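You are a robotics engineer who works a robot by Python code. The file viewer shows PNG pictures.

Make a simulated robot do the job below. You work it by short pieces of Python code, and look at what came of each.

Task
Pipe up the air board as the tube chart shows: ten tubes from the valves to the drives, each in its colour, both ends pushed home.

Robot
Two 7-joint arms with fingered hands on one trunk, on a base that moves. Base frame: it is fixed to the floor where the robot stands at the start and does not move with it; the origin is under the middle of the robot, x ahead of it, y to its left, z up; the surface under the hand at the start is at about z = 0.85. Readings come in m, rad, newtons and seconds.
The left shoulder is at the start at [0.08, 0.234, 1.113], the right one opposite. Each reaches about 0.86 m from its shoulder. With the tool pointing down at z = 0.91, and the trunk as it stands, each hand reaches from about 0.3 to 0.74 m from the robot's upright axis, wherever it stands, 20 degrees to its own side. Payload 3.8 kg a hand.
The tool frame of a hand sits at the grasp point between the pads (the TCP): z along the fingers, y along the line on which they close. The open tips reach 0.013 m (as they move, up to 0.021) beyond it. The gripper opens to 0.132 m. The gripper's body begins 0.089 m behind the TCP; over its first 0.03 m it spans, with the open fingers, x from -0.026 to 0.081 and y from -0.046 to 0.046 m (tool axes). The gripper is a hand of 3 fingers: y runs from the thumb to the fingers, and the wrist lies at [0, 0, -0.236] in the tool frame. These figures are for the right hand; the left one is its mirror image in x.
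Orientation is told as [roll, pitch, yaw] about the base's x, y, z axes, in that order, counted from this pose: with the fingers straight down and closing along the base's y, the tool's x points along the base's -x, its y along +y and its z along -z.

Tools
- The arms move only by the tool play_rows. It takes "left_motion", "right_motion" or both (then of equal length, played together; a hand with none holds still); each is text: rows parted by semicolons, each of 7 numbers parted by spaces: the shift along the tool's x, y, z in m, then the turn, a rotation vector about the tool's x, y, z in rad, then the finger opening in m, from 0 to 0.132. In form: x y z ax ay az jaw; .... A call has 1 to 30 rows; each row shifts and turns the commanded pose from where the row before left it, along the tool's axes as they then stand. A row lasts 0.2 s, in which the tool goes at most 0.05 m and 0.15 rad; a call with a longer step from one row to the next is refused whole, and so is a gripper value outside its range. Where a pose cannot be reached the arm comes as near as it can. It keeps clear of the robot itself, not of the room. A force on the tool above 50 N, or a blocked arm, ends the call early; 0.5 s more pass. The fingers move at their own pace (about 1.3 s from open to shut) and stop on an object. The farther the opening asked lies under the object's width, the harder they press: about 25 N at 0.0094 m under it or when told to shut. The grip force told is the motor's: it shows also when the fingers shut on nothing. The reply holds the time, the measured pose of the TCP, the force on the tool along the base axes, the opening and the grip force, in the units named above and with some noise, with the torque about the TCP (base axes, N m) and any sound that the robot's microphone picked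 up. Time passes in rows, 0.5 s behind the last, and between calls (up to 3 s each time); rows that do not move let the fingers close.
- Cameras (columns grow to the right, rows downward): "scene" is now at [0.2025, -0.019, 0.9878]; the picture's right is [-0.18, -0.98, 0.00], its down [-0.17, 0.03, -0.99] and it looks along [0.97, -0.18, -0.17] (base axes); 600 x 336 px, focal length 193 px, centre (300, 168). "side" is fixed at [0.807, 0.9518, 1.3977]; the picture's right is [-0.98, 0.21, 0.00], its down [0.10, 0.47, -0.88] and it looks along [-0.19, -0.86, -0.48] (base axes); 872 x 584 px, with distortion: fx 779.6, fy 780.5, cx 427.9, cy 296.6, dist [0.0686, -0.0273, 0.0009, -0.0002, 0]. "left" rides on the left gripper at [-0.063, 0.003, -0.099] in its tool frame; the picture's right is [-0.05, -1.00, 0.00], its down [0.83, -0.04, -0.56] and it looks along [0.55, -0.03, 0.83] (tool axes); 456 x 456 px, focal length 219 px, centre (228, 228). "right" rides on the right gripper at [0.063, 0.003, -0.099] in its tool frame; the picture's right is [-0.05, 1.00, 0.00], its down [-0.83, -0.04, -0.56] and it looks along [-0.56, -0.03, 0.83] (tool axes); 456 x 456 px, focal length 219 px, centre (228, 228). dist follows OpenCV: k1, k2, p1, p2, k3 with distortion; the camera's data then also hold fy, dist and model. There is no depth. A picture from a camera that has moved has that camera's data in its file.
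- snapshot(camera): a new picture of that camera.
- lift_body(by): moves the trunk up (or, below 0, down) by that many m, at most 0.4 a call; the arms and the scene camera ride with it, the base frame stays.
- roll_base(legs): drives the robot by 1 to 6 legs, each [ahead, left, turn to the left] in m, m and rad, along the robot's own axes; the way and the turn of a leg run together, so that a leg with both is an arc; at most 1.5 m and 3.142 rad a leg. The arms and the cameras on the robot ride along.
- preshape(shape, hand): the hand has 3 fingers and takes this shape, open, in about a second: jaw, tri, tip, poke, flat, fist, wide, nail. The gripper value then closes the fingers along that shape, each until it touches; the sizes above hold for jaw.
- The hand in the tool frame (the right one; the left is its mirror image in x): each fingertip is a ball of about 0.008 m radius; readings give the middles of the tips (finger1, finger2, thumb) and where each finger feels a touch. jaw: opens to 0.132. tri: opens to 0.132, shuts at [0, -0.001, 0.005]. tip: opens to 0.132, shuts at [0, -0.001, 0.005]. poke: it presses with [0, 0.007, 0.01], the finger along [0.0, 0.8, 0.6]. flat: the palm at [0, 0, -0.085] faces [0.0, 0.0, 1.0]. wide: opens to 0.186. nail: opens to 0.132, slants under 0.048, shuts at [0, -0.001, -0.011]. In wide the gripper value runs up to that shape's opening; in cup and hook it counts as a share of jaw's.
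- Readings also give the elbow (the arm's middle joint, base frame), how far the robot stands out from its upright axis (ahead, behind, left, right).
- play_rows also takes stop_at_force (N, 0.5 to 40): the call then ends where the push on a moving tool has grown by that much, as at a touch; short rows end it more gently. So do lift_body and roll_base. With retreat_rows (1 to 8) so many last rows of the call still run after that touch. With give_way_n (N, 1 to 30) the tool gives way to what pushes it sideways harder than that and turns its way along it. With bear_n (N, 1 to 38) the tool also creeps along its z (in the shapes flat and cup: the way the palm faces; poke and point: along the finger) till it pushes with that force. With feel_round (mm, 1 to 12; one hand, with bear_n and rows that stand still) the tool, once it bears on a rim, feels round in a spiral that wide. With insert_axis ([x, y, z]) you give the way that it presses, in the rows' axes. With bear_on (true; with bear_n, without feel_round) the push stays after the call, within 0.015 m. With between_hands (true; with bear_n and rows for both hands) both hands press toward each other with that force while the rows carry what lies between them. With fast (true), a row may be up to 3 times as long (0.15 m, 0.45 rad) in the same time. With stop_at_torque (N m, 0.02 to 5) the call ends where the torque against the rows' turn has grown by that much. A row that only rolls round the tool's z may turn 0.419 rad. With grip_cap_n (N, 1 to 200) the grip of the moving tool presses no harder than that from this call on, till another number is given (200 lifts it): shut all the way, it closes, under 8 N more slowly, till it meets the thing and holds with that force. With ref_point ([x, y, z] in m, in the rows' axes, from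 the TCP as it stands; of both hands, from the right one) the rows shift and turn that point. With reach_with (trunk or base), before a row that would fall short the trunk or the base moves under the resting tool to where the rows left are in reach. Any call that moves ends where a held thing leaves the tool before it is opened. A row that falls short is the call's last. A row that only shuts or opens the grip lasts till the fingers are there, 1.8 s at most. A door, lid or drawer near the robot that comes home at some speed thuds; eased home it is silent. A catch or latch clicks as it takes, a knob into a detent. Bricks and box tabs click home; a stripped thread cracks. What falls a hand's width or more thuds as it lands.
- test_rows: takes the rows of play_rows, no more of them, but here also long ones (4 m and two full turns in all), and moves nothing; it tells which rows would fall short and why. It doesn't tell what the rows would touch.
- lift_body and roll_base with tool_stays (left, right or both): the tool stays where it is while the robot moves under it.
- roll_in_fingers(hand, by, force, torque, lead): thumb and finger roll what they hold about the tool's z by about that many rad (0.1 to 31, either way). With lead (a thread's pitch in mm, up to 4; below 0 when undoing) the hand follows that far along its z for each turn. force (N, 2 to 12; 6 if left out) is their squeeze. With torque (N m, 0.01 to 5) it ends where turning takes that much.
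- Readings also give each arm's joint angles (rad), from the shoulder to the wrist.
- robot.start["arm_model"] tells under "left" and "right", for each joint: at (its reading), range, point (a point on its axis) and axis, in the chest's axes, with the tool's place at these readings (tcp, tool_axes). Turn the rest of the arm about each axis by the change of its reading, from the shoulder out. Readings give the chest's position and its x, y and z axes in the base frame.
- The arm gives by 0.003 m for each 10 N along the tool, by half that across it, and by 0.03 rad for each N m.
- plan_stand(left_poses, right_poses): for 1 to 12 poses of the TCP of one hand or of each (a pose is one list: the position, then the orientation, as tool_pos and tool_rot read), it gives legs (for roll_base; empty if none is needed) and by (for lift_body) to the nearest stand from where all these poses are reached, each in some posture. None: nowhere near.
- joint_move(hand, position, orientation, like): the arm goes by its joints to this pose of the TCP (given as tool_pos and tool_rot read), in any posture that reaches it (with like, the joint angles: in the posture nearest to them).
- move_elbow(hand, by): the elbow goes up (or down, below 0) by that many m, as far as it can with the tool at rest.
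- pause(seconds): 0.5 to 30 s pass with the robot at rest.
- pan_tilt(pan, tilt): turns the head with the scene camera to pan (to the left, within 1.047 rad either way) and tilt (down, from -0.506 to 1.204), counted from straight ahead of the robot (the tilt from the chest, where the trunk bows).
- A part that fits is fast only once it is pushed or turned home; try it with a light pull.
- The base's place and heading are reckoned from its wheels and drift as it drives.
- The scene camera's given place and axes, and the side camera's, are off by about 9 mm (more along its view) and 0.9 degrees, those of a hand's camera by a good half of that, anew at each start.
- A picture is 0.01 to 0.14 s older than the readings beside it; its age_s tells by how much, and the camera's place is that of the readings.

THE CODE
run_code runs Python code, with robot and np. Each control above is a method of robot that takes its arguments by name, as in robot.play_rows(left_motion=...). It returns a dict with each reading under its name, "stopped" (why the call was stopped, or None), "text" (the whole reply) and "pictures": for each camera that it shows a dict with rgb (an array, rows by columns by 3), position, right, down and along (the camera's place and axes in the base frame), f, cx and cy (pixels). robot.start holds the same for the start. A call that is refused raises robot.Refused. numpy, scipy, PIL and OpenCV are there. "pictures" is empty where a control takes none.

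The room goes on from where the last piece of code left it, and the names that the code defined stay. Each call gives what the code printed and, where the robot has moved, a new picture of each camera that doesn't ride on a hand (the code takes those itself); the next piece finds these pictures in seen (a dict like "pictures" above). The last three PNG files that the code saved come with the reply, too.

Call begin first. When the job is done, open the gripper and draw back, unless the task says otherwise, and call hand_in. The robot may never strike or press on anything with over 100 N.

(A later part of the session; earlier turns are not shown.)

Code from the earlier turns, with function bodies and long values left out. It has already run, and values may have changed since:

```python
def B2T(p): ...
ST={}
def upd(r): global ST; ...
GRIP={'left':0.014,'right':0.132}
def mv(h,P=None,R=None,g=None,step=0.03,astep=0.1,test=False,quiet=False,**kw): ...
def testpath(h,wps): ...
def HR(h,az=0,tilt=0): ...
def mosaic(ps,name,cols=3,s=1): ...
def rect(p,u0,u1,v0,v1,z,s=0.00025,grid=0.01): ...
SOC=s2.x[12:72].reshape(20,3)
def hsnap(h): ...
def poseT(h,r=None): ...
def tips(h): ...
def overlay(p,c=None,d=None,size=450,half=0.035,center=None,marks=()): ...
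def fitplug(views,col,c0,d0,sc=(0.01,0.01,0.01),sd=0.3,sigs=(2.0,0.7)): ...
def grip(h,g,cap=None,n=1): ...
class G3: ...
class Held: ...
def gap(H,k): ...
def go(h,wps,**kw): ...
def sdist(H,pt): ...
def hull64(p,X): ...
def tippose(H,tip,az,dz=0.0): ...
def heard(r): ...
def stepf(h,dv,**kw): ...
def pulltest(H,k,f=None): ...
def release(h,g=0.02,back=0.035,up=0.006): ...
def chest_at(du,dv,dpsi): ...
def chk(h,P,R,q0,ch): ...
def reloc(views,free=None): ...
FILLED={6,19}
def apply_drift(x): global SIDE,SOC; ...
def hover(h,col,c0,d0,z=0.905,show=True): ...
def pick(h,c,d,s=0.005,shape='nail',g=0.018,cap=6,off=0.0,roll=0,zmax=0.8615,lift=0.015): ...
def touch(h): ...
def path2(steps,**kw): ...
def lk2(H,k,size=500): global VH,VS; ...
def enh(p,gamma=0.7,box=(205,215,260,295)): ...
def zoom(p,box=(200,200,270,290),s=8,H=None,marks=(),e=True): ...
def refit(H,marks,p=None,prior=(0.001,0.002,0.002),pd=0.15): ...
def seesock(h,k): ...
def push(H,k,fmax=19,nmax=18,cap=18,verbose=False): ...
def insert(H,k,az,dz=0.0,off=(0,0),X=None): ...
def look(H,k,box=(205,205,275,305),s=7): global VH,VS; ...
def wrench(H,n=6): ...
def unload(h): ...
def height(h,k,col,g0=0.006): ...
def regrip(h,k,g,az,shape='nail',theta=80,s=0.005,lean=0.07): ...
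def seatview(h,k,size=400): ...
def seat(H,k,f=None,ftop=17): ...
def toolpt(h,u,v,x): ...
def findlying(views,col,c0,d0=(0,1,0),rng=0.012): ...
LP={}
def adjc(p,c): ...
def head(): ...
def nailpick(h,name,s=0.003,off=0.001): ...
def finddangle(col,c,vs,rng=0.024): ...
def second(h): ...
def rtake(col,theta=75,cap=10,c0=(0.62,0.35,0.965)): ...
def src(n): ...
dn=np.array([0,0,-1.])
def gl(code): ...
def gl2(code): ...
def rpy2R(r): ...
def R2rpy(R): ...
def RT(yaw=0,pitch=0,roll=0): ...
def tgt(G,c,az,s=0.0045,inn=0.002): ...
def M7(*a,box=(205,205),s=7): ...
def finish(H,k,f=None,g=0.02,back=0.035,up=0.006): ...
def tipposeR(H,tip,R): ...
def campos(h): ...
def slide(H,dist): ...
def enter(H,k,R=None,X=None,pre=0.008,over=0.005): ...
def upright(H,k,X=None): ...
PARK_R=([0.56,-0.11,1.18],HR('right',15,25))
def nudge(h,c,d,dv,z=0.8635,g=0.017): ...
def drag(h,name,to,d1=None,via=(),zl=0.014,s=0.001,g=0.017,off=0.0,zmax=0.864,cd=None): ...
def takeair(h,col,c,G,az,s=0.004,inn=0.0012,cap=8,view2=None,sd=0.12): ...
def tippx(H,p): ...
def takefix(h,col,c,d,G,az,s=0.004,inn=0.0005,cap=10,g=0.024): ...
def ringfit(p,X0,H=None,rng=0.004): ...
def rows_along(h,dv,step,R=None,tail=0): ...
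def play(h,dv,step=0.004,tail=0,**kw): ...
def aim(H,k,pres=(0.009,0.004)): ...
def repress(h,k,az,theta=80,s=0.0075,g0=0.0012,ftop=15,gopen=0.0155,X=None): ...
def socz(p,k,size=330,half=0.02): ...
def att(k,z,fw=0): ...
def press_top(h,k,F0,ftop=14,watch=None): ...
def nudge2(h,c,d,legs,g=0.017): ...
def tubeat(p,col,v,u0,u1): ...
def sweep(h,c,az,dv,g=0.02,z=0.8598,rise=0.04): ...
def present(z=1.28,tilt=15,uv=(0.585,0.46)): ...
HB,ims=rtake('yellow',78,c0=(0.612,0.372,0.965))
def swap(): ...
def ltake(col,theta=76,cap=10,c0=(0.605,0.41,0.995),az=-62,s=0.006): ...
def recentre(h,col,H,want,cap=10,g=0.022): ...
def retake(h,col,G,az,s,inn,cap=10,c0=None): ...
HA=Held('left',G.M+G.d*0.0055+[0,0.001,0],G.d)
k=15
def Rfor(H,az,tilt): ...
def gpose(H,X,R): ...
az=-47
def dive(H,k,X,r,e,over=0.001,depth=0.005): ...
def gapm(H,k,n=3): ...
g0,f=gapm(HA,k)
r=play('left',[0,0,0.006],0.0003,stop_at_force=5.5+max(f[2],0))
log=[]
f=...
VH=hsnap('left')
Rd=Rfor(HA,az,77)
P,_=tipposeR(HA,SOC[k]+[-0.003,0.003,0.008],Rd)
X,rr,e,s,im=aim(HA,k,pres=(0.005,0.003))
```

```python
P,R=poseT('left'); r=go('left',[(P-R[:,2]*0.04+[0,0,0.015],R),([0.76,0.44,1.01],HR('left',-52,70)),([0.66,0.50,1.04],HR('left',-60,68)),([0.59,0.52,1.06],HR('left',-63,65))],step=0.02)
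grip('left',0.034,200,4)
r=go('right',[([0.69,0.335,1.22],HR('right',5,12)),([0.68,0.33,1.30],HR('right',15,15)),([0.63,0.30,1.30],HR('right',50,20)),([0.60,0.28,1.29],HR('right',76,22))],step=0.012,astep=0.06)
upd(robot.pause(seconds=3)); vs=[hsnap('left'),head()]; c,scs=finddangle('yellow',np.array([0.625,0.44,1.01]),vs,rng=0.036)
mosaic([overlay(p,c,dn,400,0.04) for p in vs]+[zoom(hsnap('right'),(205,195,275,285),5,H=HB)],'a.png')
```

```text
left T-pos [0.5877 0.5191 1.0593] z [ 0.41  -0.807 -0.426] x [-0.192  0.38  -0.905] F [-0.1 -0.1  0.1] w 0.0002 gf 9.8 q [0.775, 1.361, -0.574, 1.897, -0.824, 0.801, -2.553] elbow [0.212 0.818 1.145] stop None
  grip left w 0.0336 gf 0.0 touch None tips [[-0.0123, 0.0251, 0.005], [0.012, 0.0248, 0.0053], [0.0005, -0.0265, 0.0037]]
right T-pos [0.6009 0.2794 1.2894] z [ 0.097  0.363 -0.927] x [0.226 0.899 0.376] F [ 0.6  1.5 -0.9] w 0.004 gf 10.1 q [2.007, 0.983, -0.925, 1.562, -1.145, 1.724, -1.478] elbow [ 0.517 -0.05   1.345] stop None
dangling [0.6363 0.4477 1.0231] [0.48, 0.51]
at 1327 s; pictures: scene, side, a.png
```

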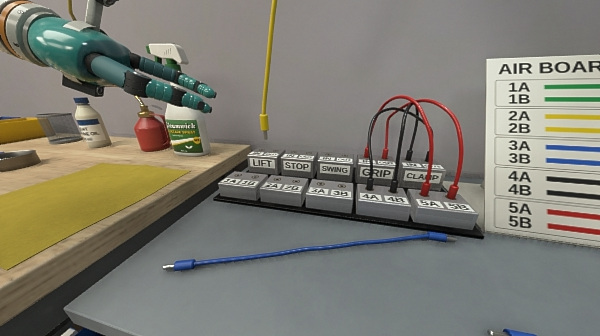

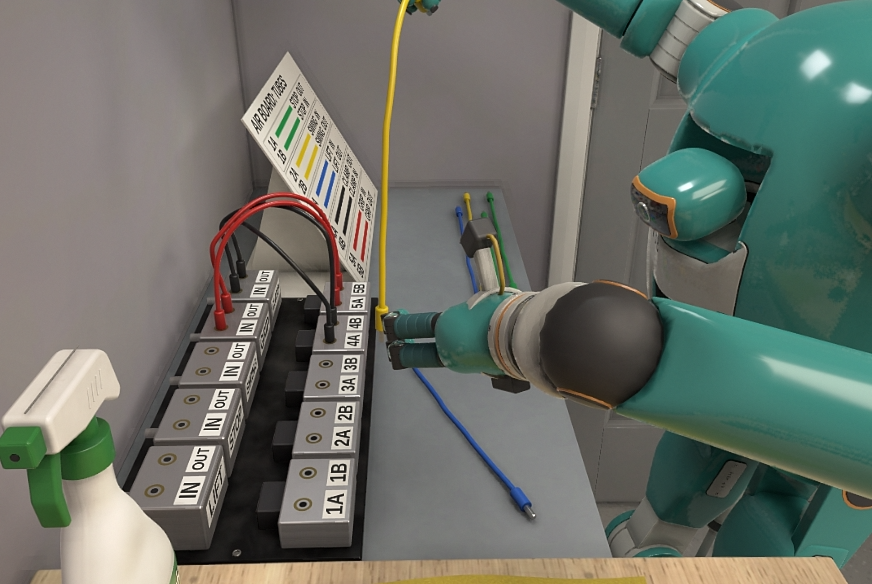

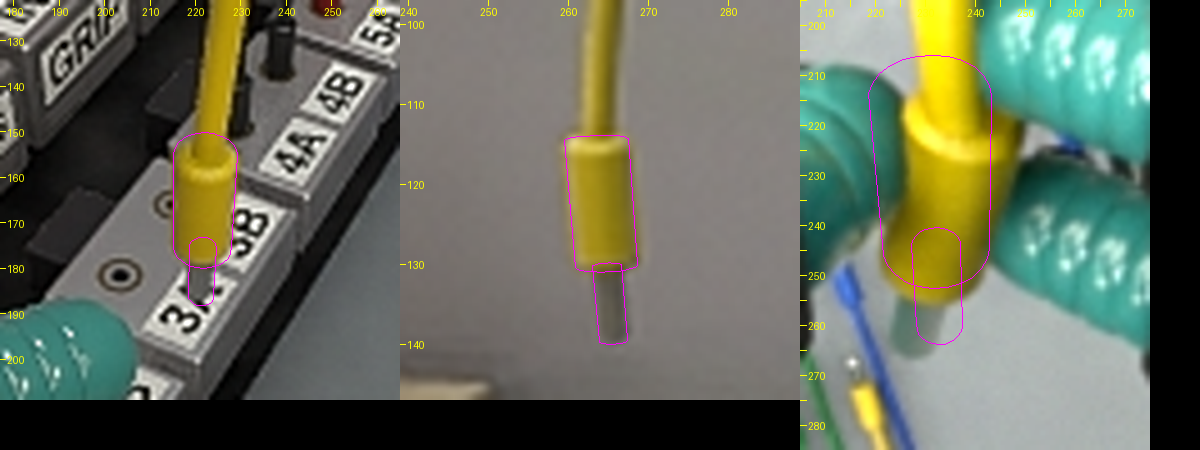

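```python
def take2(h,col,c,theta,az,cap=10):
    s,inn=(0.0055,0.0013) if h=='left' else (0.004,0.0008); G=G3(h,theta); dn=np.array([0,0,-1.]); P,R=G.pose(c+[0,0,s],az); GRIP[h]=0.034
    if go(h,[(P-R[:,2]*0.045+[0,0,0.02],R),(P-R[:,2]*0.03+[0,0,0.02],R)],step=0.02,grip_cap_n=200) is None: return None,[]
    upd(robot.pause(seconds=1)); vs=[hsnap(h)]
    if go(h,[(P-R[:,2]*0.03+[0,0,-0.012],R)],step=0.012) is None: return None,[]
    upd(robot.pause(seconds=0.6)); vs+=[hsnap(h),second(h)]
    c,scs=finddangle(col,c,vs,rng=0.006); c,d,scs=fitplug(vs,col,c,dn,sc=(0.003,0.003,0.003),sd=0.08,sigs=(1.0,0.7)); print('  ',c,d,scs)
    ims=[overlay(p,c,d,300,0.03) for p in vs]
    if min(scs)<0.2: return None,ims
    P,R=G.pose(c-d*s,az,d); P=P+R[:,2]*inn
    if go(h,[(P-R[:,2]*0.02,R),(P,R)],step=0.008) is None: return None,ims
    grip(h,0.019,None,2); want=R.T@(c-P)
    for it in range(2):
        upd(robot.pause(seconds=0.5)); p=hsnap(h); c2,_,sc2=fitplug([p],col,c,d,sc=(0.003,0.003,0),sd=0,sigs=(1.2,0.7)); Pn,Rn=p['tool']; ct=Rn.T@((c+c2)/2-Pn); ct[1]=(Rn.T@(c2-Pn))[1]
        print('   in tool',ct,'want',want,sc2)
        if np.abs(ct-want).max()<0.0011 or it: break
        play(h,Rn@(ct-want)*0.8,0.002,tail=1)
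    ims+=[zoom(p,(205,195,275,285),4)]
    grip(h,0,4,3); t=touch(h)
    if t and all(x is not None for x in t): grip(h,0,cap,4)
    elif t: grip(h,0,7,3); grip(h,0,cap,3)
    t=touch(h); H=Held(h,G.M+G.d*s+[0,0.001,0],G.d); globals()['VH']=hsnap(h)
    return (H if t and all(x is not None for x in t) else None),ims+[zoom(VH,(205,195,275,285),6,H=H)]
HA,ims=take2('left','yellow',c,80,-62); mosaic(ims[-1:]+ims[:-1],'a.png',cols=5)
```

```text
left T-pos [0.6222 0.4782 1.0555] z [ 0.461 -0.871 -0.171] x [-0.079  0.152 -0.985] F [ 0.4 -0.   0.3] w 0.0336 gf 0.2 q [0.688, 1.121, -0.511, 1.831, -0.773, 0.686, -2.719] elbow [0.236 0.79  1.07 ] stop None
left T-pos [0.6215 0.478  1.024 ] z [ 0.462 -0.87  -0.172] x [-0.079  0.152 -0.985] F [0.1 0.  0.2] w 0.0336 gf 0.0 q [0.635, 1.073, -0.513, 1.801, -0.789, 0.696, -2.786] elbow [0.227 0.783 1.051] stop None
dangling [0.6334 0.4478 1.0228] [0.5, 0.47, 0.51]
   [0.6334 0.4478 1.0229] [ 0.016  -0.0152 -0.9998] [0.5, 0.47, 0.51]
left T-pos [0.6321 0.4515 1.027 ] z [ 0.467 -0.87  -0.159] x [-0.069  0.143 -0.987] F [-0.2  0.2 -1. ] w 0.0336 gf 0.0 q [0.675, 1.012, -0.543, 1.81, -0.874, 0.648, -2.719] elbow [0.249 0.772 1.042] stop None
  grip left w 0.0201 gf 0.1 touch None tips [[-0.0117, 0.0154, 0.0045], [0.0118, 0.0157, 0.0055], [-0.0002, -0.0165, 0.0037]]
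   in tool [0.005  0.0021 0.0039] want [ 0.0054 -0.001   0.0042] [0.39]
   in tool [0.0054 0.0025 0.0033] want [ 0.0054 -0.001   0.0042] [0.35]
  grip left w 0.004 gf 0.0 touch None tips [[-0.0123, 0.0035, 0.0046], [0.0123, 0.0093, 0.0054], [0.0008, -0.0106, 0.0028]]
at 1338 s; pictures: scene, side
```

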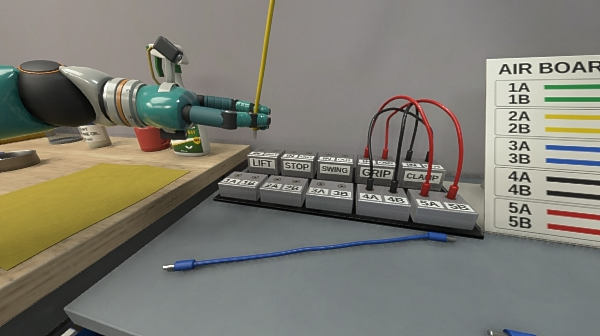

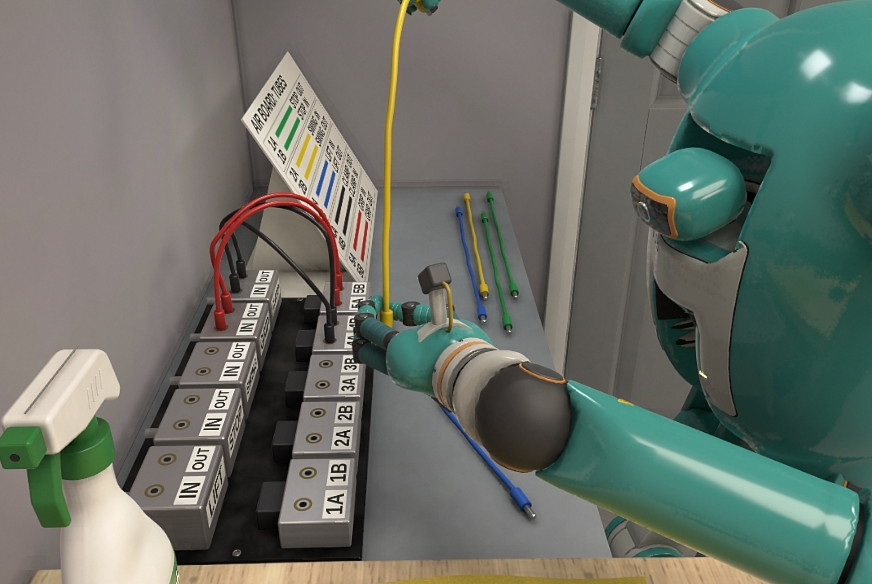

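```python
mosaic(ims,'a.png',cols=3)
```

```text
at 1338 s; pictures: a.png
```

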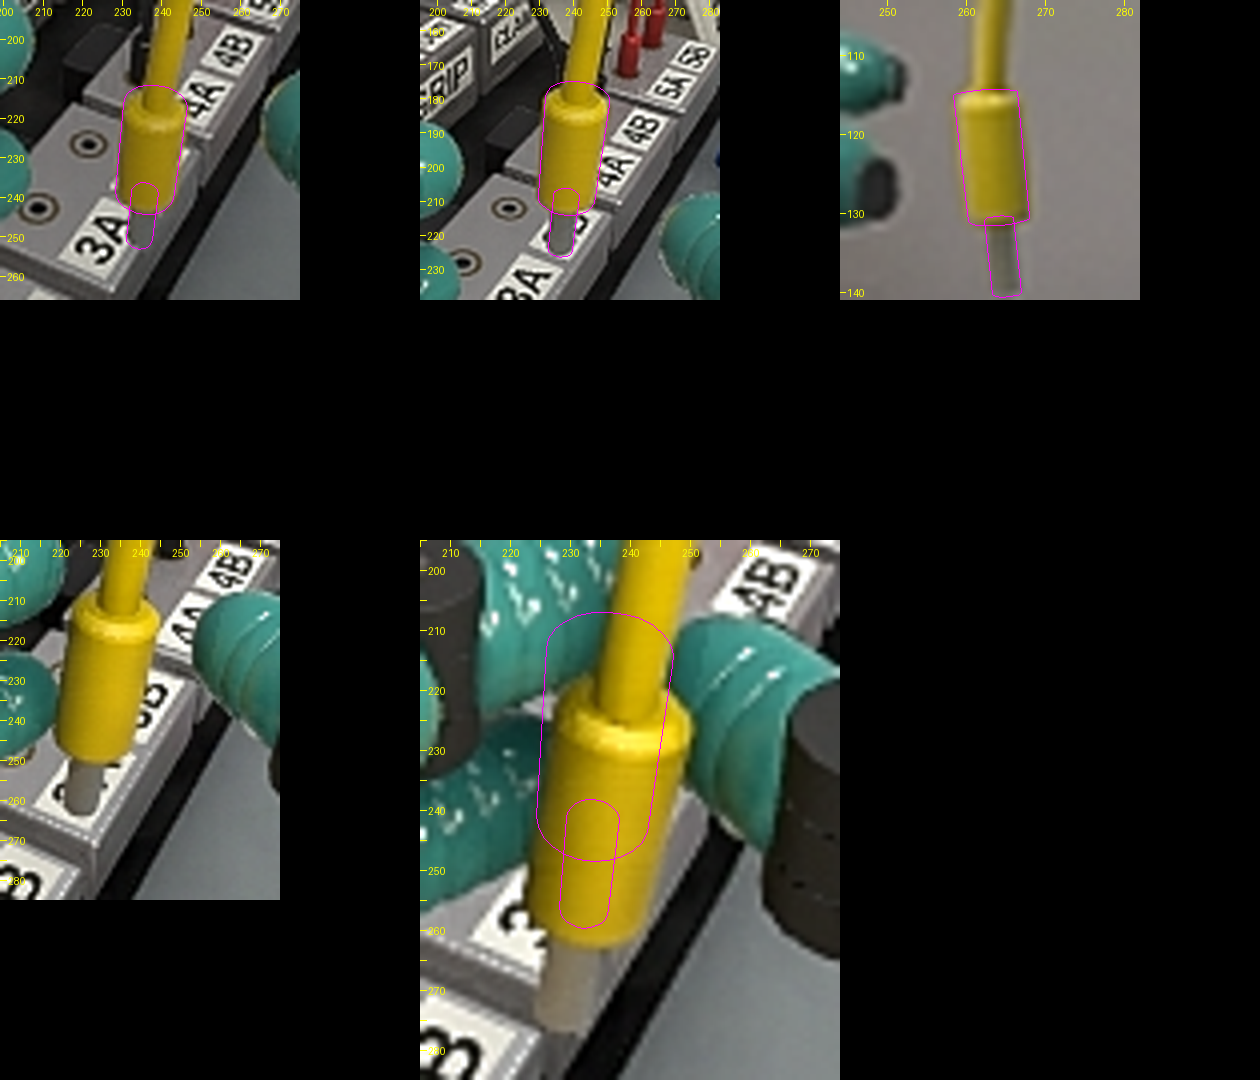

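```python
def take2(h,col,c,theta,az,cap=10,tries=3):
    s,inn=(0.0055,0.0006) if h=='left' else (0.004,0.0008); G=G3(h,theta); dn=np.array([0,0,-1.]); ims=[]
    for tr in range(tries):
        P,R=G.pose(c+[0,0,s],az); GRIP[h]=0.034
        if tr or ST[h+'_grip_width']<0.03: grip(h,0.034,200,4)
        if go(h,[(P-R[:,2]*0.035+[0,0,0.02],R)],step=0.015,grip_cap_n=200) is None: return None,ims
        upd(robot.pause(seconds=2)); vs=[hsnap(h)]
        mv(h,P-R[:,2]*0.03+[0,0,-0.012],R,step=0.012,quiet=True); upd(robot.pause(seconds=0.6)); vs+=[hsnap(h),second(h)]
        c,scs=finddangle(col,c,vs,rng=0.012); c,d,scs=fitplug(vs,col,c,dn,sc=(0.003,0.003,0.003),sd=0.08,sigs=(1.0,0.7)); print('  ',c,d,scs)
        ims=[overlay(vs[2],c,d,360,0.03)]
        if min(scs)<0.2: return None,ims
        P,R=G.pose(c-d*s,az,d); P=P+R[:,2]*inn
        if go(h,[(P-R[:,2]*0.02,R),(P,R)],step=0.008) is None: return None,ims
        grip(h,0.024,None,2); want=R.T@(c-P); c2=c
        for it in range(4):
            upd(robot.pause(seconds=0.6)); p=hsnap(h); c2,_,sc2=fitplug([p],col,c2,d,sc=(0.004,0.004,0),sd=0,sigs=(1.2,0.7)); Pn,Rn=p['tool']; ct=Rn.T@(c2-Pn)
            print('   in tool',ct,'want',want,sc2)
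            if np.abs(ct-want).max()<0.0011 or it==3: break
            play(h,Rn@(ct-want)*0.8,0.002,tail=1)
        ims+=[zoom(p,(205,195,275,285),4)]
        grip(h,0,4,5); t=touch(h)
        if t and all(x is not None for x in t): grip(h,0,cap,4)
        elif t: grip(h,0,7,3); grip(h,0,cap,3)
        t=touch(h); H=Held(h,G.M+G.d*s+[0,0.001,0],G.d); globals()['VH']=hsnap(h); ims=[zoom(VH,(205,195,275,285),6,H=H)]+ims
        if t and all(x is not None and 0.0015<x[2]<0.0078 for x in t): return H,ims
        print('  grip no good')
    return None,ims
HA,ims=take2('left','yellow',np.array([0.634,0.449,1.023]),82,-62); mosaic(ims,'a.png',cols=3)
```

```text
grip left w 0.0337 gf 0.0 touch None tips [[-0.0127, 0.0254, 0.0045], [0.0128, 0.0249, 0.0063], [-0.0004, -0.0259, 0.0042]]
left T-pos [0.6159 0.4854 1.0545] z [ 0.461 -0.877 -0.136] x [-0.066  0.12  -0.991] F [ 0.5  0.2 -0.3] w 0.0335 gf 0.0 q [0.614, 1.079, -0.424, 1.826, -0.785, 0.733, -2.735] elbow [0.225 0.786 1.055] stop None
dangling [0.6375 0.4583 1.0286] [0.41, 0.25, 0.47]
   [0.6369 0.4581 1.029 ] [ 0.0771  0.0802 -0.9938] [0.43, 0.34, 0.49]
left T-pos [0.6346 0.4613 1.036 ] z [ 0.483 -0.86  -0.168] x [ 0.008  0.196 -0.981] F [0.  0.  0.7] w 0.0335 gf 0.0 q [0.668, 1.019, -0.497, 1.815, -0.916, 0.67, -2.756] elbow [0.245 0.773 1.043] stop None
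  grip left w 0.0249 gf 0.1 touch None tips [[-0.0121, 0.0207, 0.0055], [0.0118, 0.0198, 0.0048], [0.0005, -0.0217, 0.0041]]
   in tool [0.0079 0.0007 0.0051] want [ 0.0054 -0.001   0.0047] [0.48]
   in tool [ 0.005  -0.0005  0.0052] want [ 0.0054 -0.001   0.0047] [0.49]
  grip left w 0.0051 gf 3.9 touch [[-0.006, 0.0044, 0.0059], [0.0126, 0.0056, 0.005], [0.0002, -0.0072, 0.0051]] tips [[-0.0116, 0.0082, 0.0064], [0.0114, 0.0112, 0.0047], [0.0006, -0.0146, 0.0051]]
  grip left w 0.0057 gf 10.4 touch [[-0.0061, 0.0055, 0.0057], [0.0121, 0.006, 0.0045], [-0.0005, -0.0059, 0.0042]] tips [[-0.0122, 0.0077, 0.0046], [0.0114, 0.0112, 0.0047], [0.0005, -0.013, 0.0039]]
at 1352 s; pictures: scene, side, a.png
```

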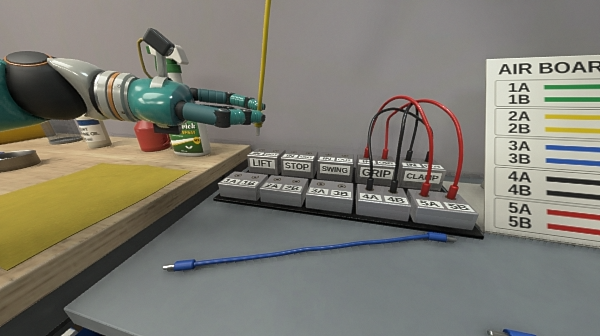

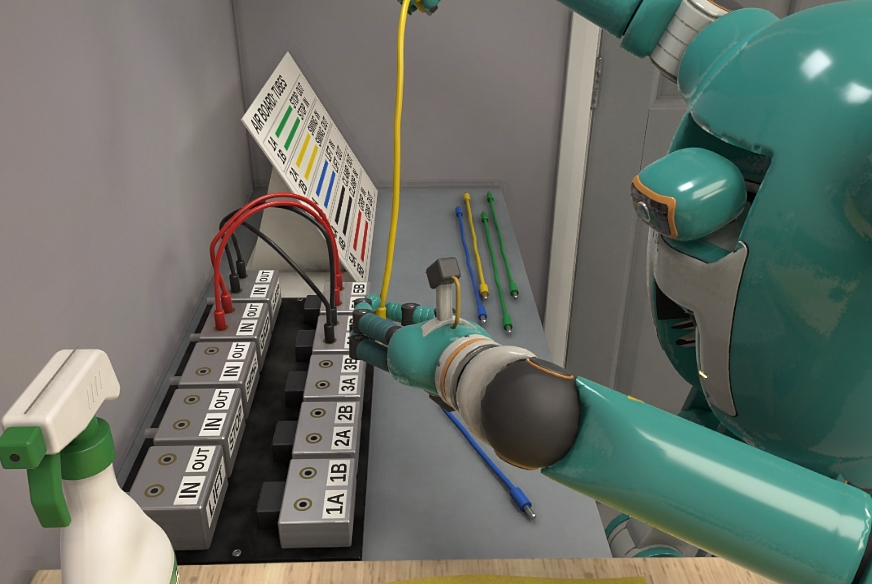

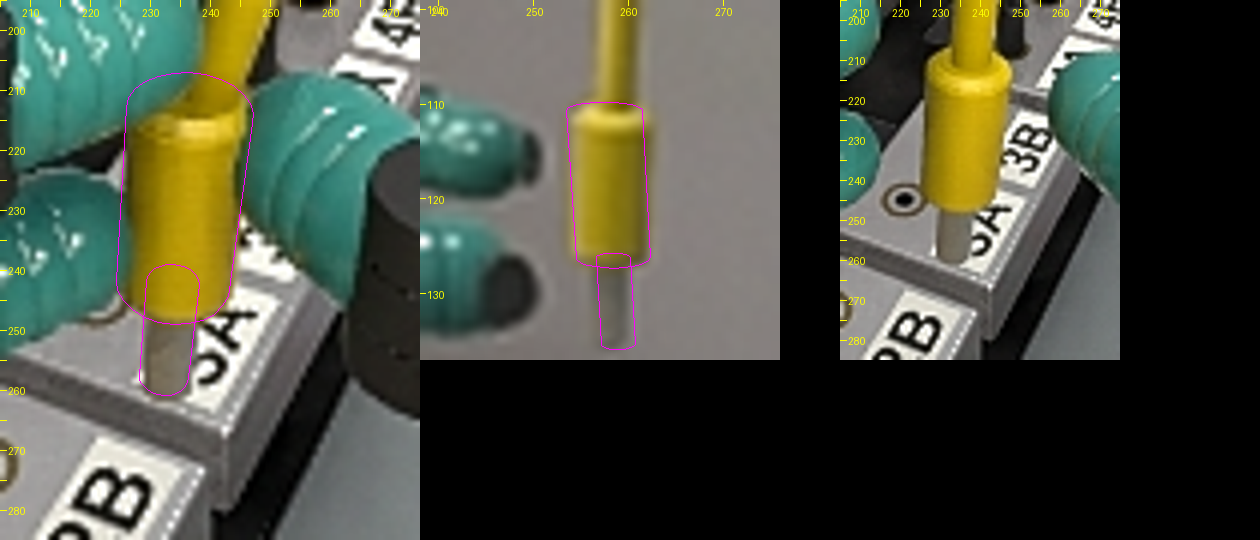

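```python
def finish(H,k,g=0.018,back=0.03,up=0.005):
    h=H.h; seat(H,k,ftop=15); print('  tips z',tips(h)[:,2]); unload(h); release(h,g,back,up); FILLED.add(k)
refit(HA,M7(('s',183,320),('s',128,280),('s',232,280),('p',139,360),('p',165,400),('p',191,360),box=(205,195),s=6),prior=(0.001,0.002,0.001),pd=0.15)
az=-47; Rd=Rfor(HA,az,78)
r=path2([(([0.72,0.43,1.02],HR('left',-58,68)),([0.62,0.28,1.21],HR('right',52,15))),
         (([0.80,0.37,0.99],HR('left',az,72)),([0.66,0.31,1.16],HR('right',18,10))),
         (tipposeR(HA,SOC[k]+[-0.005,0.005,0.014],Rd),([0.675,0.335,1.12],HR('right',0,12)))],step=0.02,astep=0.08)
upd(robot.pause(seconds=0.5)); VH=hsnap('left'); im0=zoom(VH,(205,200,275,290),6,H=HA,marks=[SOC[k]])
X,rr,e,s,im=aim(HA,k); mosaic([im0,im],'a.png')
```

```text
held c [ 0.0051 -0.0012  0.006 ] d [0.9956 0.0546 0.076 ] res [-0.3 -0.6  0.8 -0.4  0.4 -0.  -1.9 -1.6  0.3  0.4  0. ]
left T-pos [0.8373 0.3383 0.957 ] z [ 0.67  -0.712 -0.209] x [-0.181  0.116 -0.977] F [0.5 0.6 0.4] w 0.0057 gf 6.6 q [1.082, 0.435, -0.784, 1.061, -1.171, 0.417, -2.597] elbow [0.4   0.617 1.024] stop None
right T-pos [0.6759 0.3343 1.1188] z [ 0.203  0.003 -0.979] x [0.979 0.007 0.203] F [ 0.5 -0.4  0.2] w 0.004 gf 10.1 q [1.984, 0.672, -1.339, 1.412, -1.433, 1.616, -0.215] elbow [0.543 0.05  1.314] stop None
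[[-0.0062, 0.0045, 0.0062], [0.0121, 0.0062, 0.0048], [0.0005, -0.0059, 0.0043]] [[0.0061, 0.0067, 0.0054], [-0.0103, 0.0067, 0.0061], [-0.0012, -0.0037, 0.0042]]
  ring 0.32 off [ 0.     -0.0008] along 0.0152 across [-0.0014  0.0012 -0.0014]
  ring 0.33 off [ 0.     -0.0004] along 0.0088 across [-0.0001 -0.0005  0.0002]
  ring 0.33 off [ 0.0004 -0.0014] along 0.0038 across [0.0005 0.0002 0.0001]
at 1360 s; pictures: scene, side, a.png
```

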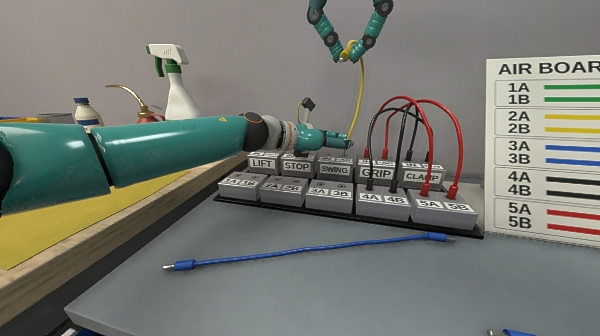

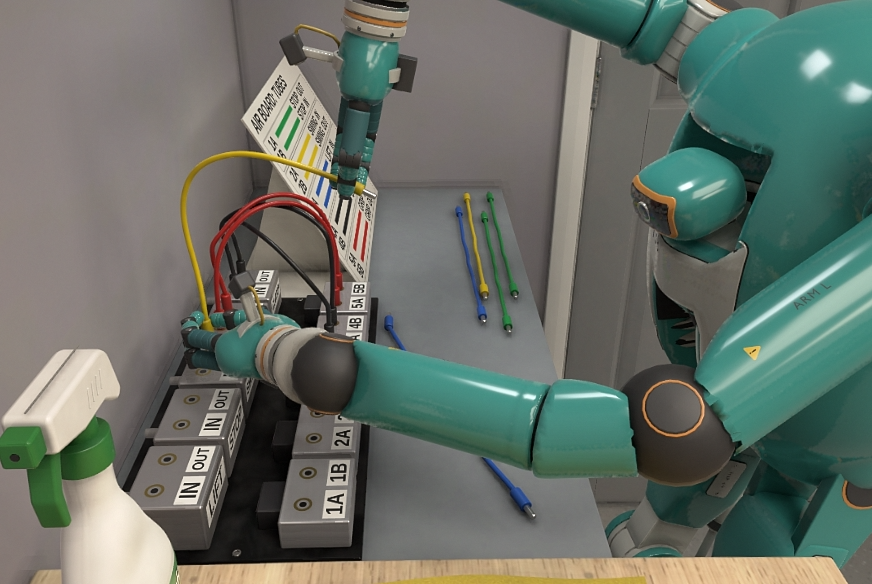

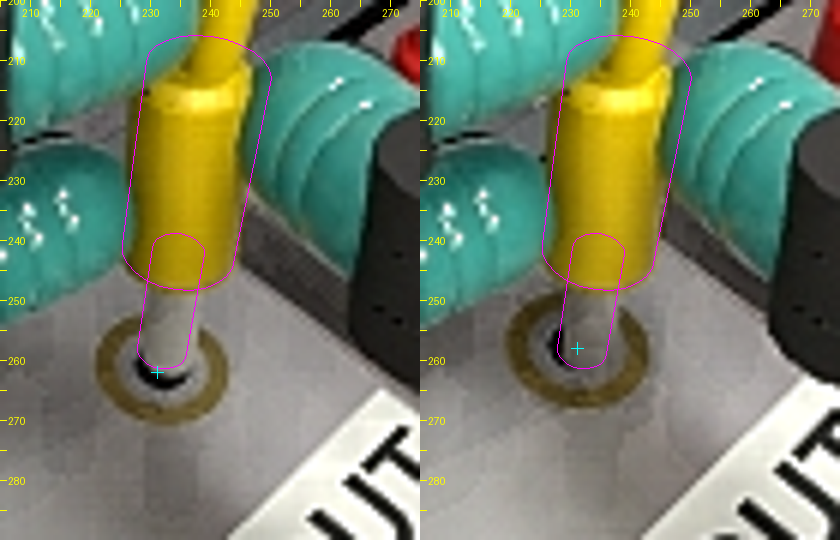

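```python
VH=hsnap('left')
refit(HA,M7(('s',183,294),('s',124,255),('s',238,255),('s',128,85),('s',250,85),('p',142,335),('p',167,374),('p',197,335),box=(205,200),s=6),prior=(0.001,0.002,0.001),pd=0.15)
def plug_in(H,k,Rd=None,g=0.018):
    h=H.h
    if Rd is not None:
        P,R=poseT(h); tip=P+R@(H.M+H.d*0.027); mv(h,*tipposeR(H,tip+[0,0,0.002],Rd),step=0.004,astep=0.04,quiet=True); upd(robot.pause(seconds=0.5))
    X,rr,e,s,im=aim(H,k,pres=(0.006,0.0035)); ims=[im]
    if s<0.08 or not touch(h): print('no aim'); return False,ims
    lean=np.linalg.norm(H.world()[1][:2])
    ok=dive(H,k,X,rr,e,over=0.0005,depth=0.0035 if lean>0.07 else 0.005); ims.append(zoom(hsnap(h),(205,200,275,290),6,H=H,marks=[X]))
    if not ok: print('not in the bore'); return False,ims
    if lean>0.05: upright(H,k,X)
    ok,f=push(H,k)
    if not ok: return False,ims+[zoom(hsnap(h),(205,200,275,290),6,H=H,marks=[X])]
    finish(H,k,g); return True,ims+[seatview(h,k,420)]
ok,ims=plug_in(HA,k,Rfor(HA,az,78)); mosaic(ims,'a.png')
```

```text
held c [ 0.0053 -0.0003  0.0059] d [ 0.9983 -0.0134  0.0568] res [ 0.3  0.4 -0.1 -0.1 -0.5  0.3 -1.1  1.  -0.3 -1.   1.4 -0.1  0. ]
  ring 0.33 off [ 0.     -0.0012] along 0.0054 across [ 0.0009  0.0017 -0.0006]
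  ring 0.33 off [0.0006 0.    ] along 0.0058 across [ 0.0002 -0.0002  0.0002]
  ring 0.34 off [-0.0004 -0.0006] along 0.0038 across [ 0.0002  0.0004 -0.0002]
  dive: touched False gap 0.0110 [0.5 0.1 1.3]
  upright by [-0.0035  0.004   0.    ] [ 0.9 -0.8  2.6] gap 0.0108
   ['heard: snap']
  push (gap mm:N) 9.4:4 6.8:3 6.1:5 5.1:8 3.8:11 0.1:11 [ 0.3  0.4 11.2] [[-0.0069, 0.0043, 0.0062], [0.0112, 0.0062, 0.0057], [-0.0003, -0.006, 0.0041]]
  seat -0.4:10 -0.4:15 [[-0.0074, 0.0056, 0.0057], [0.0127, 0.0068, 0.0071], [-0.0008, -0.0063, 0.0058]]
  tips z [0.9402 0.916  0.9282]
left T-pos [0.8166 0.3569 0.9393] z [ 0.665 -0.716 -0.211] x [-0.135  0.163 -0.977] F [-0.2  0.1  0. ] w 0.0183 gf 0.1 q [1.0, 0.482, -0.756, 1.147, -1.187, 0.428, -2.674] elbow [0.381 0.632 1.011] stop None
at 1383 s; pictures: scene, side, a.png
```

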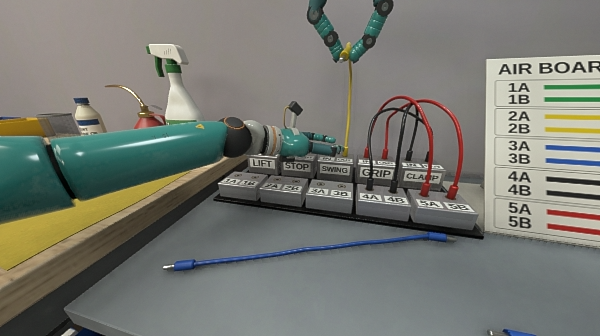

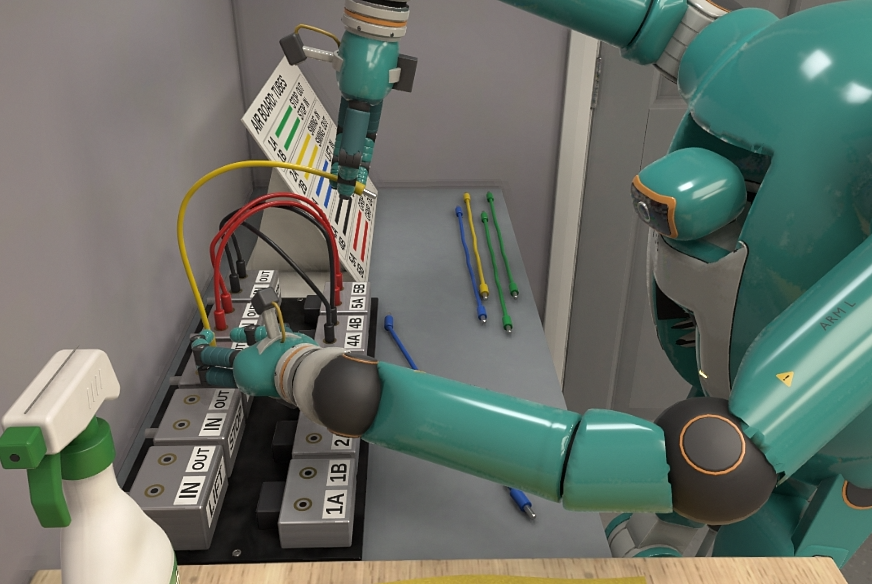

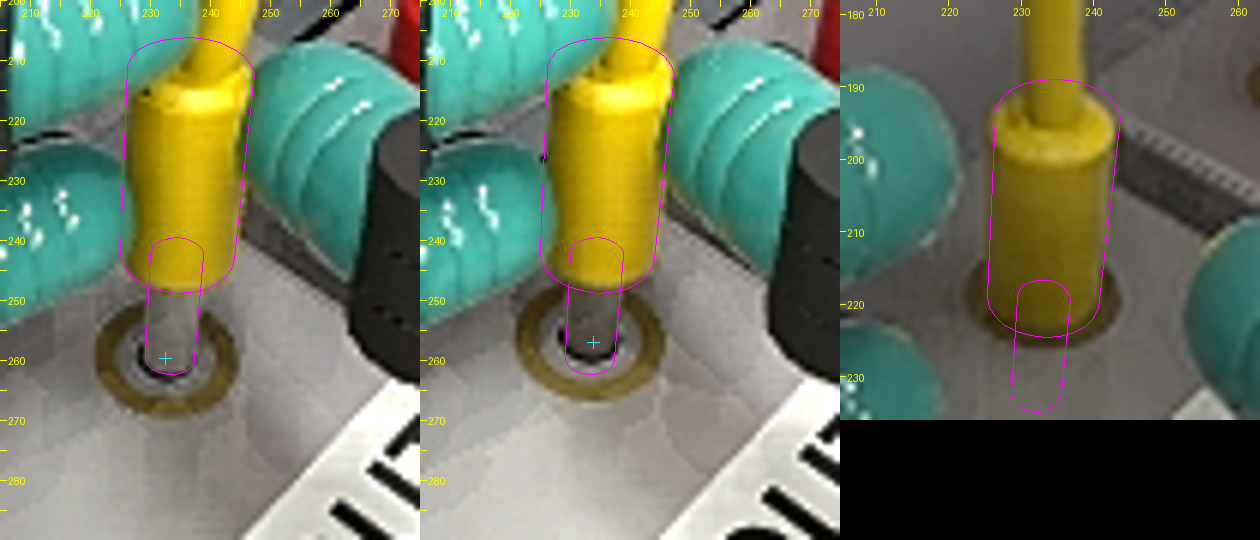

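```python
PARK_L=([0.56,0.66,1.16],HR('left',-65,25))
r=go('left',[([0.76,0.44,1.01],HR('left',-52,68)),([0.66,0.55,1.08],HR('left',-60,50)),PARK_L])
k=3; VH=hsnap('right'); mosaic([zoom(VH,(205,195,275,285),7,H=HB)],'a.png')
for az in(-20,-12,-5):
    wps=[([0.66,0.40,1.06],HR('right',-20,30)),([0.665,0.43,0.99],HR('right',az,58)),tippose(HB,SOC[k]+[-0.005,0,0.016],az),tippose(HB,SOC[k]+[0,0,-0.022],az)]
    print(az,testpath('right',wps)[:200].split('\n')[0])
```

```text
left T-pos [0.5593 0.66   1.1599] z [ 0.183 -0.384 -0.905] x [-0.382  0.821 -0.425] F [-0.   0.2 -1.1] w 0.0183 gf 0.1 q [1.422, 1.468, -0.785, 1.56, -1.08, 1.656, -2.335] elbow [0.246 0.802 1.253] stop None
-20 every row is in reach
-12 every row is in reach
-5 every row is in reach
at 1387 s; pictures: scene, side, a.png
```

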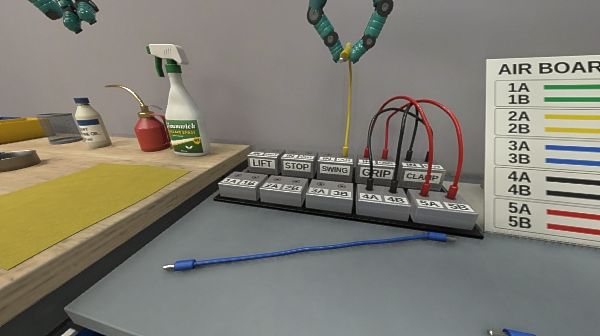

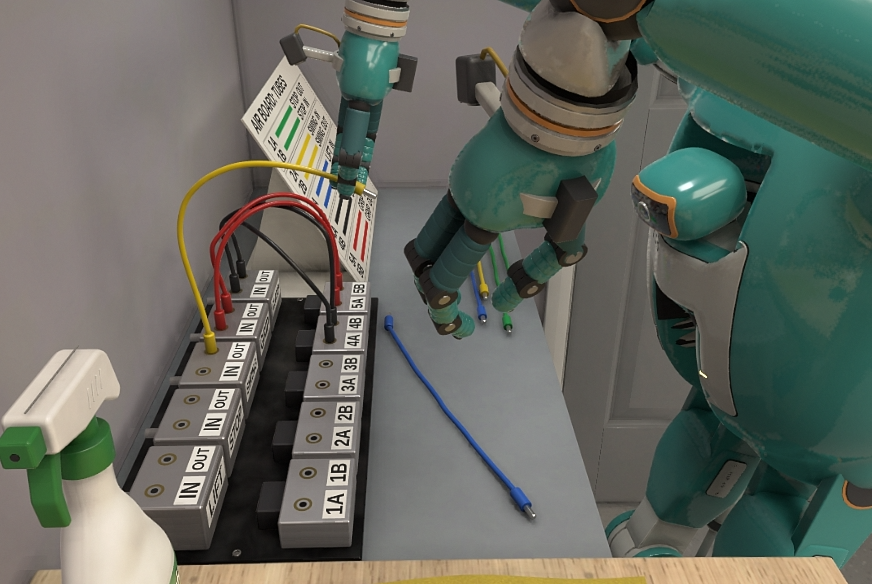

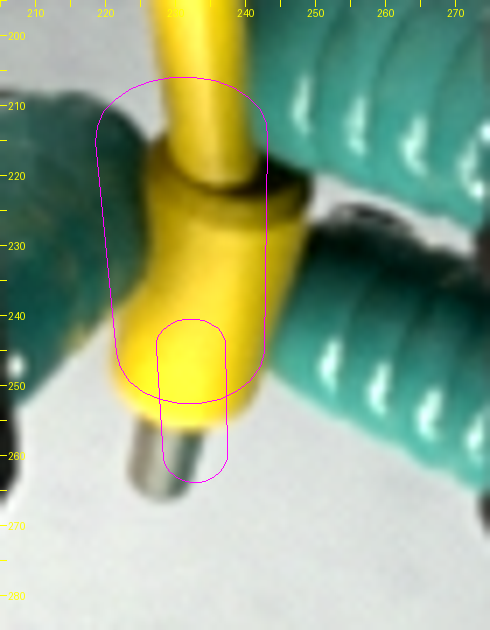

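```python
refit(HB,M7(('s',182,430),('s',110,375),('s',256,385),('s',146,165),('s',313,185),('p',128,465),('p',158,502),('p',196,465),box=(205,195),s=7),prior=(0.002,0.003,0.001),pd=0.3)
az=-12
r=go('right',[([0.66,0.40,1.06],HR('right',-20,30)),([0.665,0.43,0.99],Rfor(HB,az,58)),tippose(HB,SOC[k]+[-0.006,0,0.016],az)],step=0.015,astep=0.07); upd(robot.pause(seconds=0.5))
look(HB,k)
```

```text
held c [-0.0065  0.0015  0.0051] d [-0.9618 -0.176   0.2096] res [ 1.2  0.5  0.7 -0.  -0.6  0.2  0.4 -0.  -0.4 -0.2  0.2 -0.2  0.4]
right T-pos [0.6997 0.4243 0.9409] z [ 0.957 -0.201 -0.209] x [0.238 0.131 0.962] F [-0.9  0.3  0.3] w 0.0038 gf 10.1 q [1.901, -0.096, -2.098, 1.253, -2.32, 1.667, 0.672] elbow [0.48  0.255 1.188] stop None
[[0.0049, 0.0066, 0.0051], [-0.0101, 0.0072, 0.0059], [-0.0013, -0.0036, 0.0035]]
at 1392 s; pictures: scene, side, a.png
```

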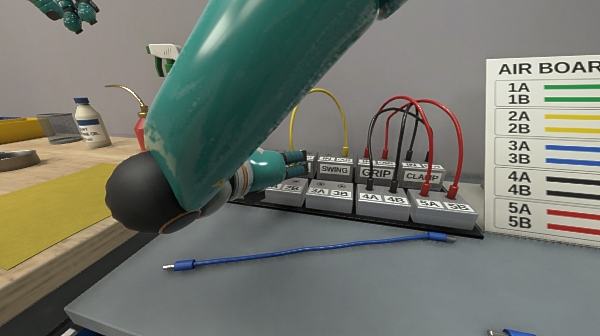

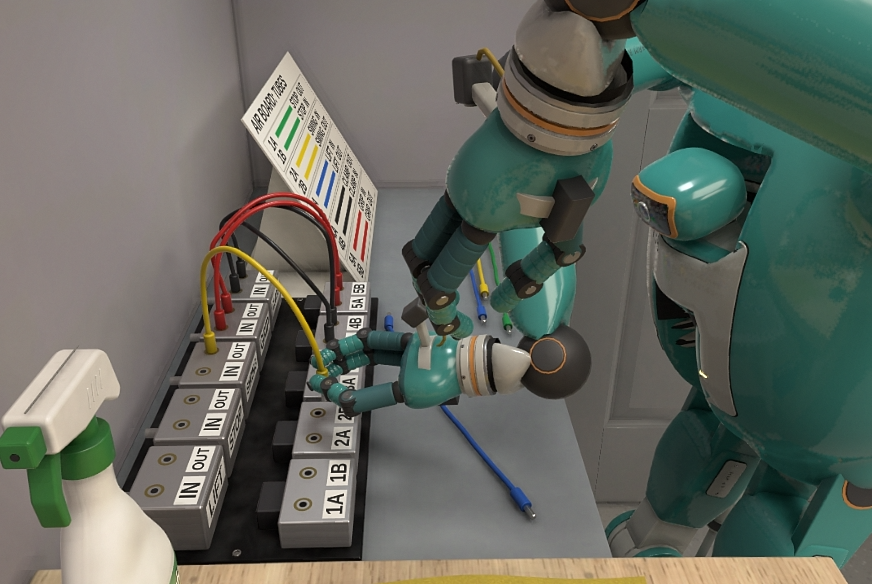

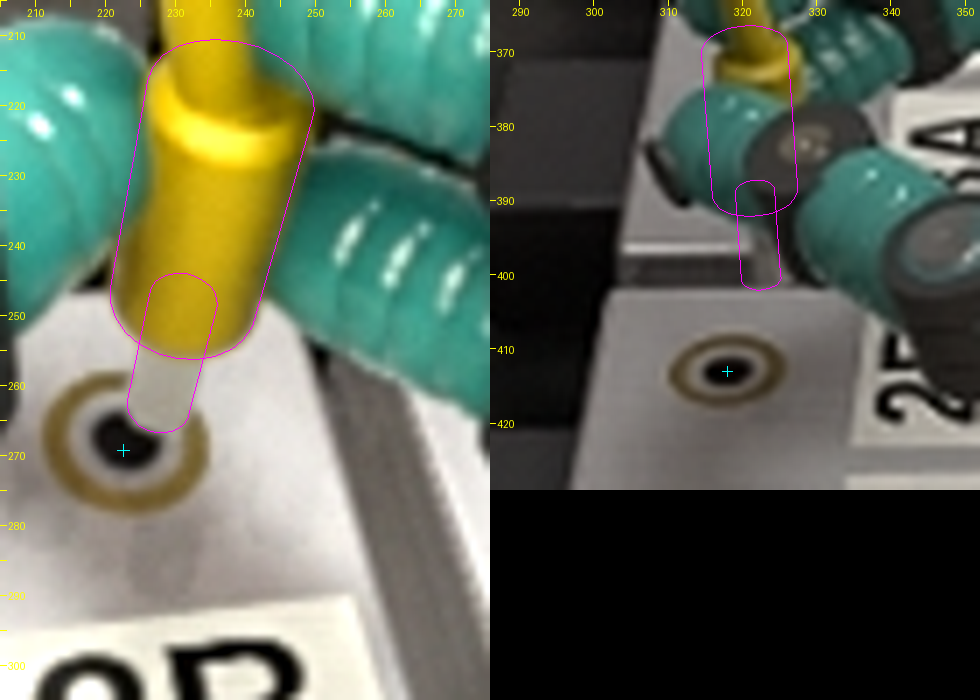

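```python
slide(HB,-0.0015)
ok,ims=plug_in(HB,k); mosaic(ims,'a.png')
```

```text
ring 0.29 off [ 0.001  -0.0004] along 0.0184 across [-0.0023  0.0034 -0.0024]
  ring 0.32 off [-0.0002 -0.0002] along 0.0056 across [-0.0006 -0.0003 -0.0003]
  ring 0.32 off [ 0.0006 -0.0004] along 0.0046 across [0.0003 0.0004 0.0001]
  dive: touched False gap 0.0109 [-0.2  0.6  0.3]
   ['heard: snap']
  push (gap mm:N) 9.8:4 6.7:3 5.7:6 5.0:8 3.9:11 -1.2:9 [-0.1  0.7  8.8] [[0.0067, 0.0067, 0.0044], [-0.011, 0.0065, 0.0051], [-0.0008, -0.0048, 0.0043]]
  seat -0.1:13 -0.3:16 [[0.0058, 0.0057, 0.0055], [-0.0113, 0.0075, 0.0052], [-0.0007, -0.0045, 0.0035]]
  tips z [0.9211 0.8965 0.9053]
right T-pos [0.678  0.4321 0.9198] z [ 0.957 -0.202 -0.208] x [0.237 0.132 0.962] F [ 0.1 -0.5 -0.6] w 0.0176 gf 0.1 q [1.859, -0.159, -2.108, 1.216, -2.32, 1.698, 0.693] elbow [0.47  0.263 1.171] stop None
at 1411 s; pictures: scene, side, a.png
```

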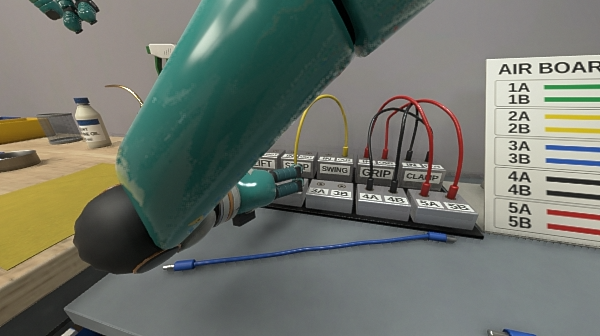

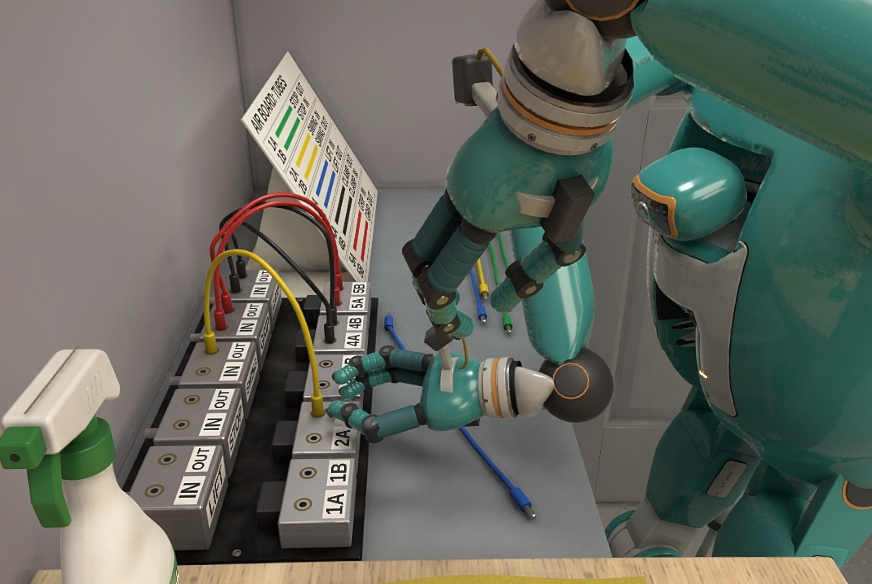

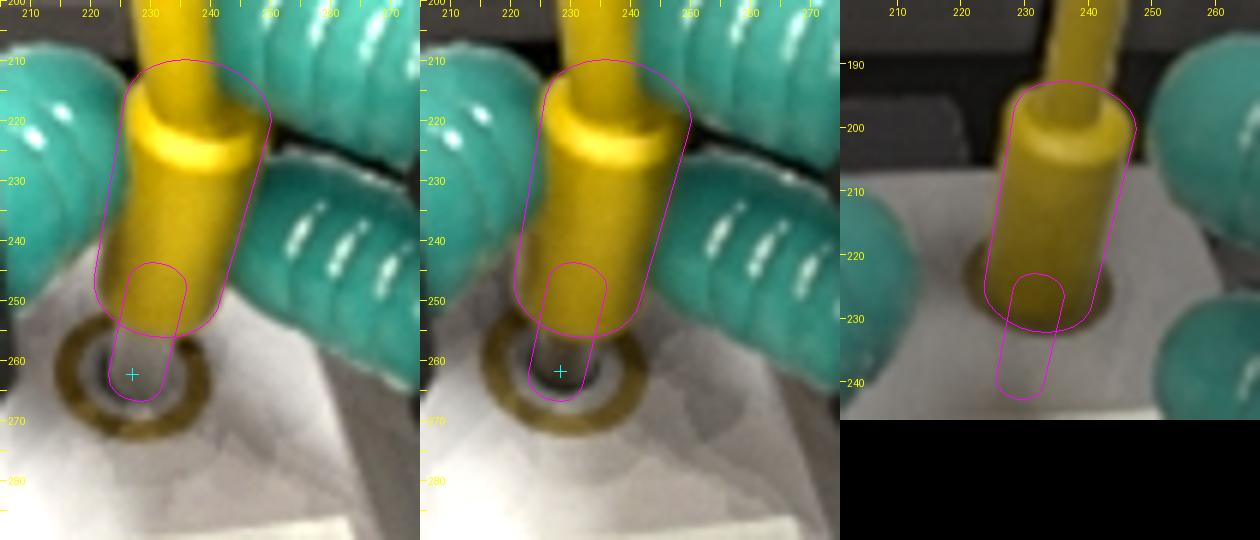

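```python
def park_right():
    P,R=poseT('right')
    return go('right',[(P+[-0.02,0,0.04],HR('right',-10,65)),([0.62,min(P[1],0.38),1.04],HR('right',-5,35)),([0.58,0.12,1.13],HR('right',10,22)),PARK_R])
r=park_right()
r=go('left',[([0.56,0.45,1.05],HR('left',-85,5)),([0.53,0.17,0.97],HR('left',-90,0))])
LP['blue2']=('blue',np.array([0.513,0.147,0.856]),np.array([-0.05,1,0]))
ims=drag('left','blue2',(0.60,0.125),d1=(0.2,1),zl=0.008,s=0.003,g=0.016)
r=go('left',[([0.53,0.09,0.93],HR('left',-90,0))]); upd(robot.pause(seconds=0.5)); p=hsnap('left')
mosaic(ims+[np.array(rect(p,0.43,0.65,0.0,0.22,0.853,s=0.0005,grid=0.02))],'a.png')
```

```text
right T-pos [ 0.5589 -0.112   1.1793] z [ 0.404  0.109 -0.908] x [0.878 0.233 0.419] F [ 0.4  0.5 -0.2] w 0.0176 gf 0.1 q [2.03, 2.229, -1.386, 2.168, -1.227, 1.529, -1.222] elbow [ 0.23  -0.278  1.272] stop None
left T-pos [0.5304 0.1691 0.9709] z [ 0.     0.002 -1.   ] x [-0.     1.     0.002] F [ 0.  -0.2  0.3] w 0.0183 gf 0.0 q [1.77, 0.131, -1.244, 1.44, -1.574, 1.597, -1.677] elbow [0.468 0.463 1.198] stop None
left T-pos [0.5138 0.1356 0.9043] z [-0.002  0.004 -1.   ] x [-0.05   0.999  0.004] F [-0.5 -0.2 -0.4] w 0.0257 gf 0.0 q [1.703, 0.0, -1.342, 1.354, -1.655, 1.503, -1.6] elbow [0.462 0.425 1.164] stop None
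plug [0.514 0.147 0.856] [-0.0638  0.998   0.    ] [0.52]
  above: err [-0.0002  0.0001]
  down True tips z [0.8611 0.8616 0.8624] [None, None, [-0.0019, -0.0192, 0.0152]]
  shut 0.007 7.9 [[-0.0078, 0.0066, 0.0061], [0.011, 0.0057, 0.0084], [-0.0008, -0.0061, 0.0064]] [0.8608 0.8612 0.8612]
  lifted 0.0068 7.7 [[-0.0073, 0.0069, 0.0055], [0.0109, 0.0048, 0.0069], [0.0015, -0.0063, 0.0061]]
left T-pos [0.6002 0.1249 0.8713] z [ 0.001  0.004 -1.   ] x [0.198 0.98  0.004] F [-0.1 -0.  -0.4] w 0.0068 gf 8.3 q [1.71, -0.182, -1.365, 0.792, -1.635, 1.435, -2.232] elbow [0.442 0.375 1.148] stop None
  grip left w 0.0212 gf 0.1 touch None tips [[-0.0118, 0.0158, 0.004], [0.0116, 0.0155, 0.0045], [0.0008, -0.0178, 0.003]]
left T-pos [0.5285 0.0899 0.9316] z [-0.003 -0.001 -1.   ] x [ 0.002  1.    -0.001] F [-0.8 -0.7 -0.2] w 0.0223 gf 0.0 q [1.812, -0.14, -1.302, 1.093, -1.587, 1.515, -1.756] elbow [0.446 0.379 1.182] stop None
at 1435 s; pictures: scene, side, a.png
```

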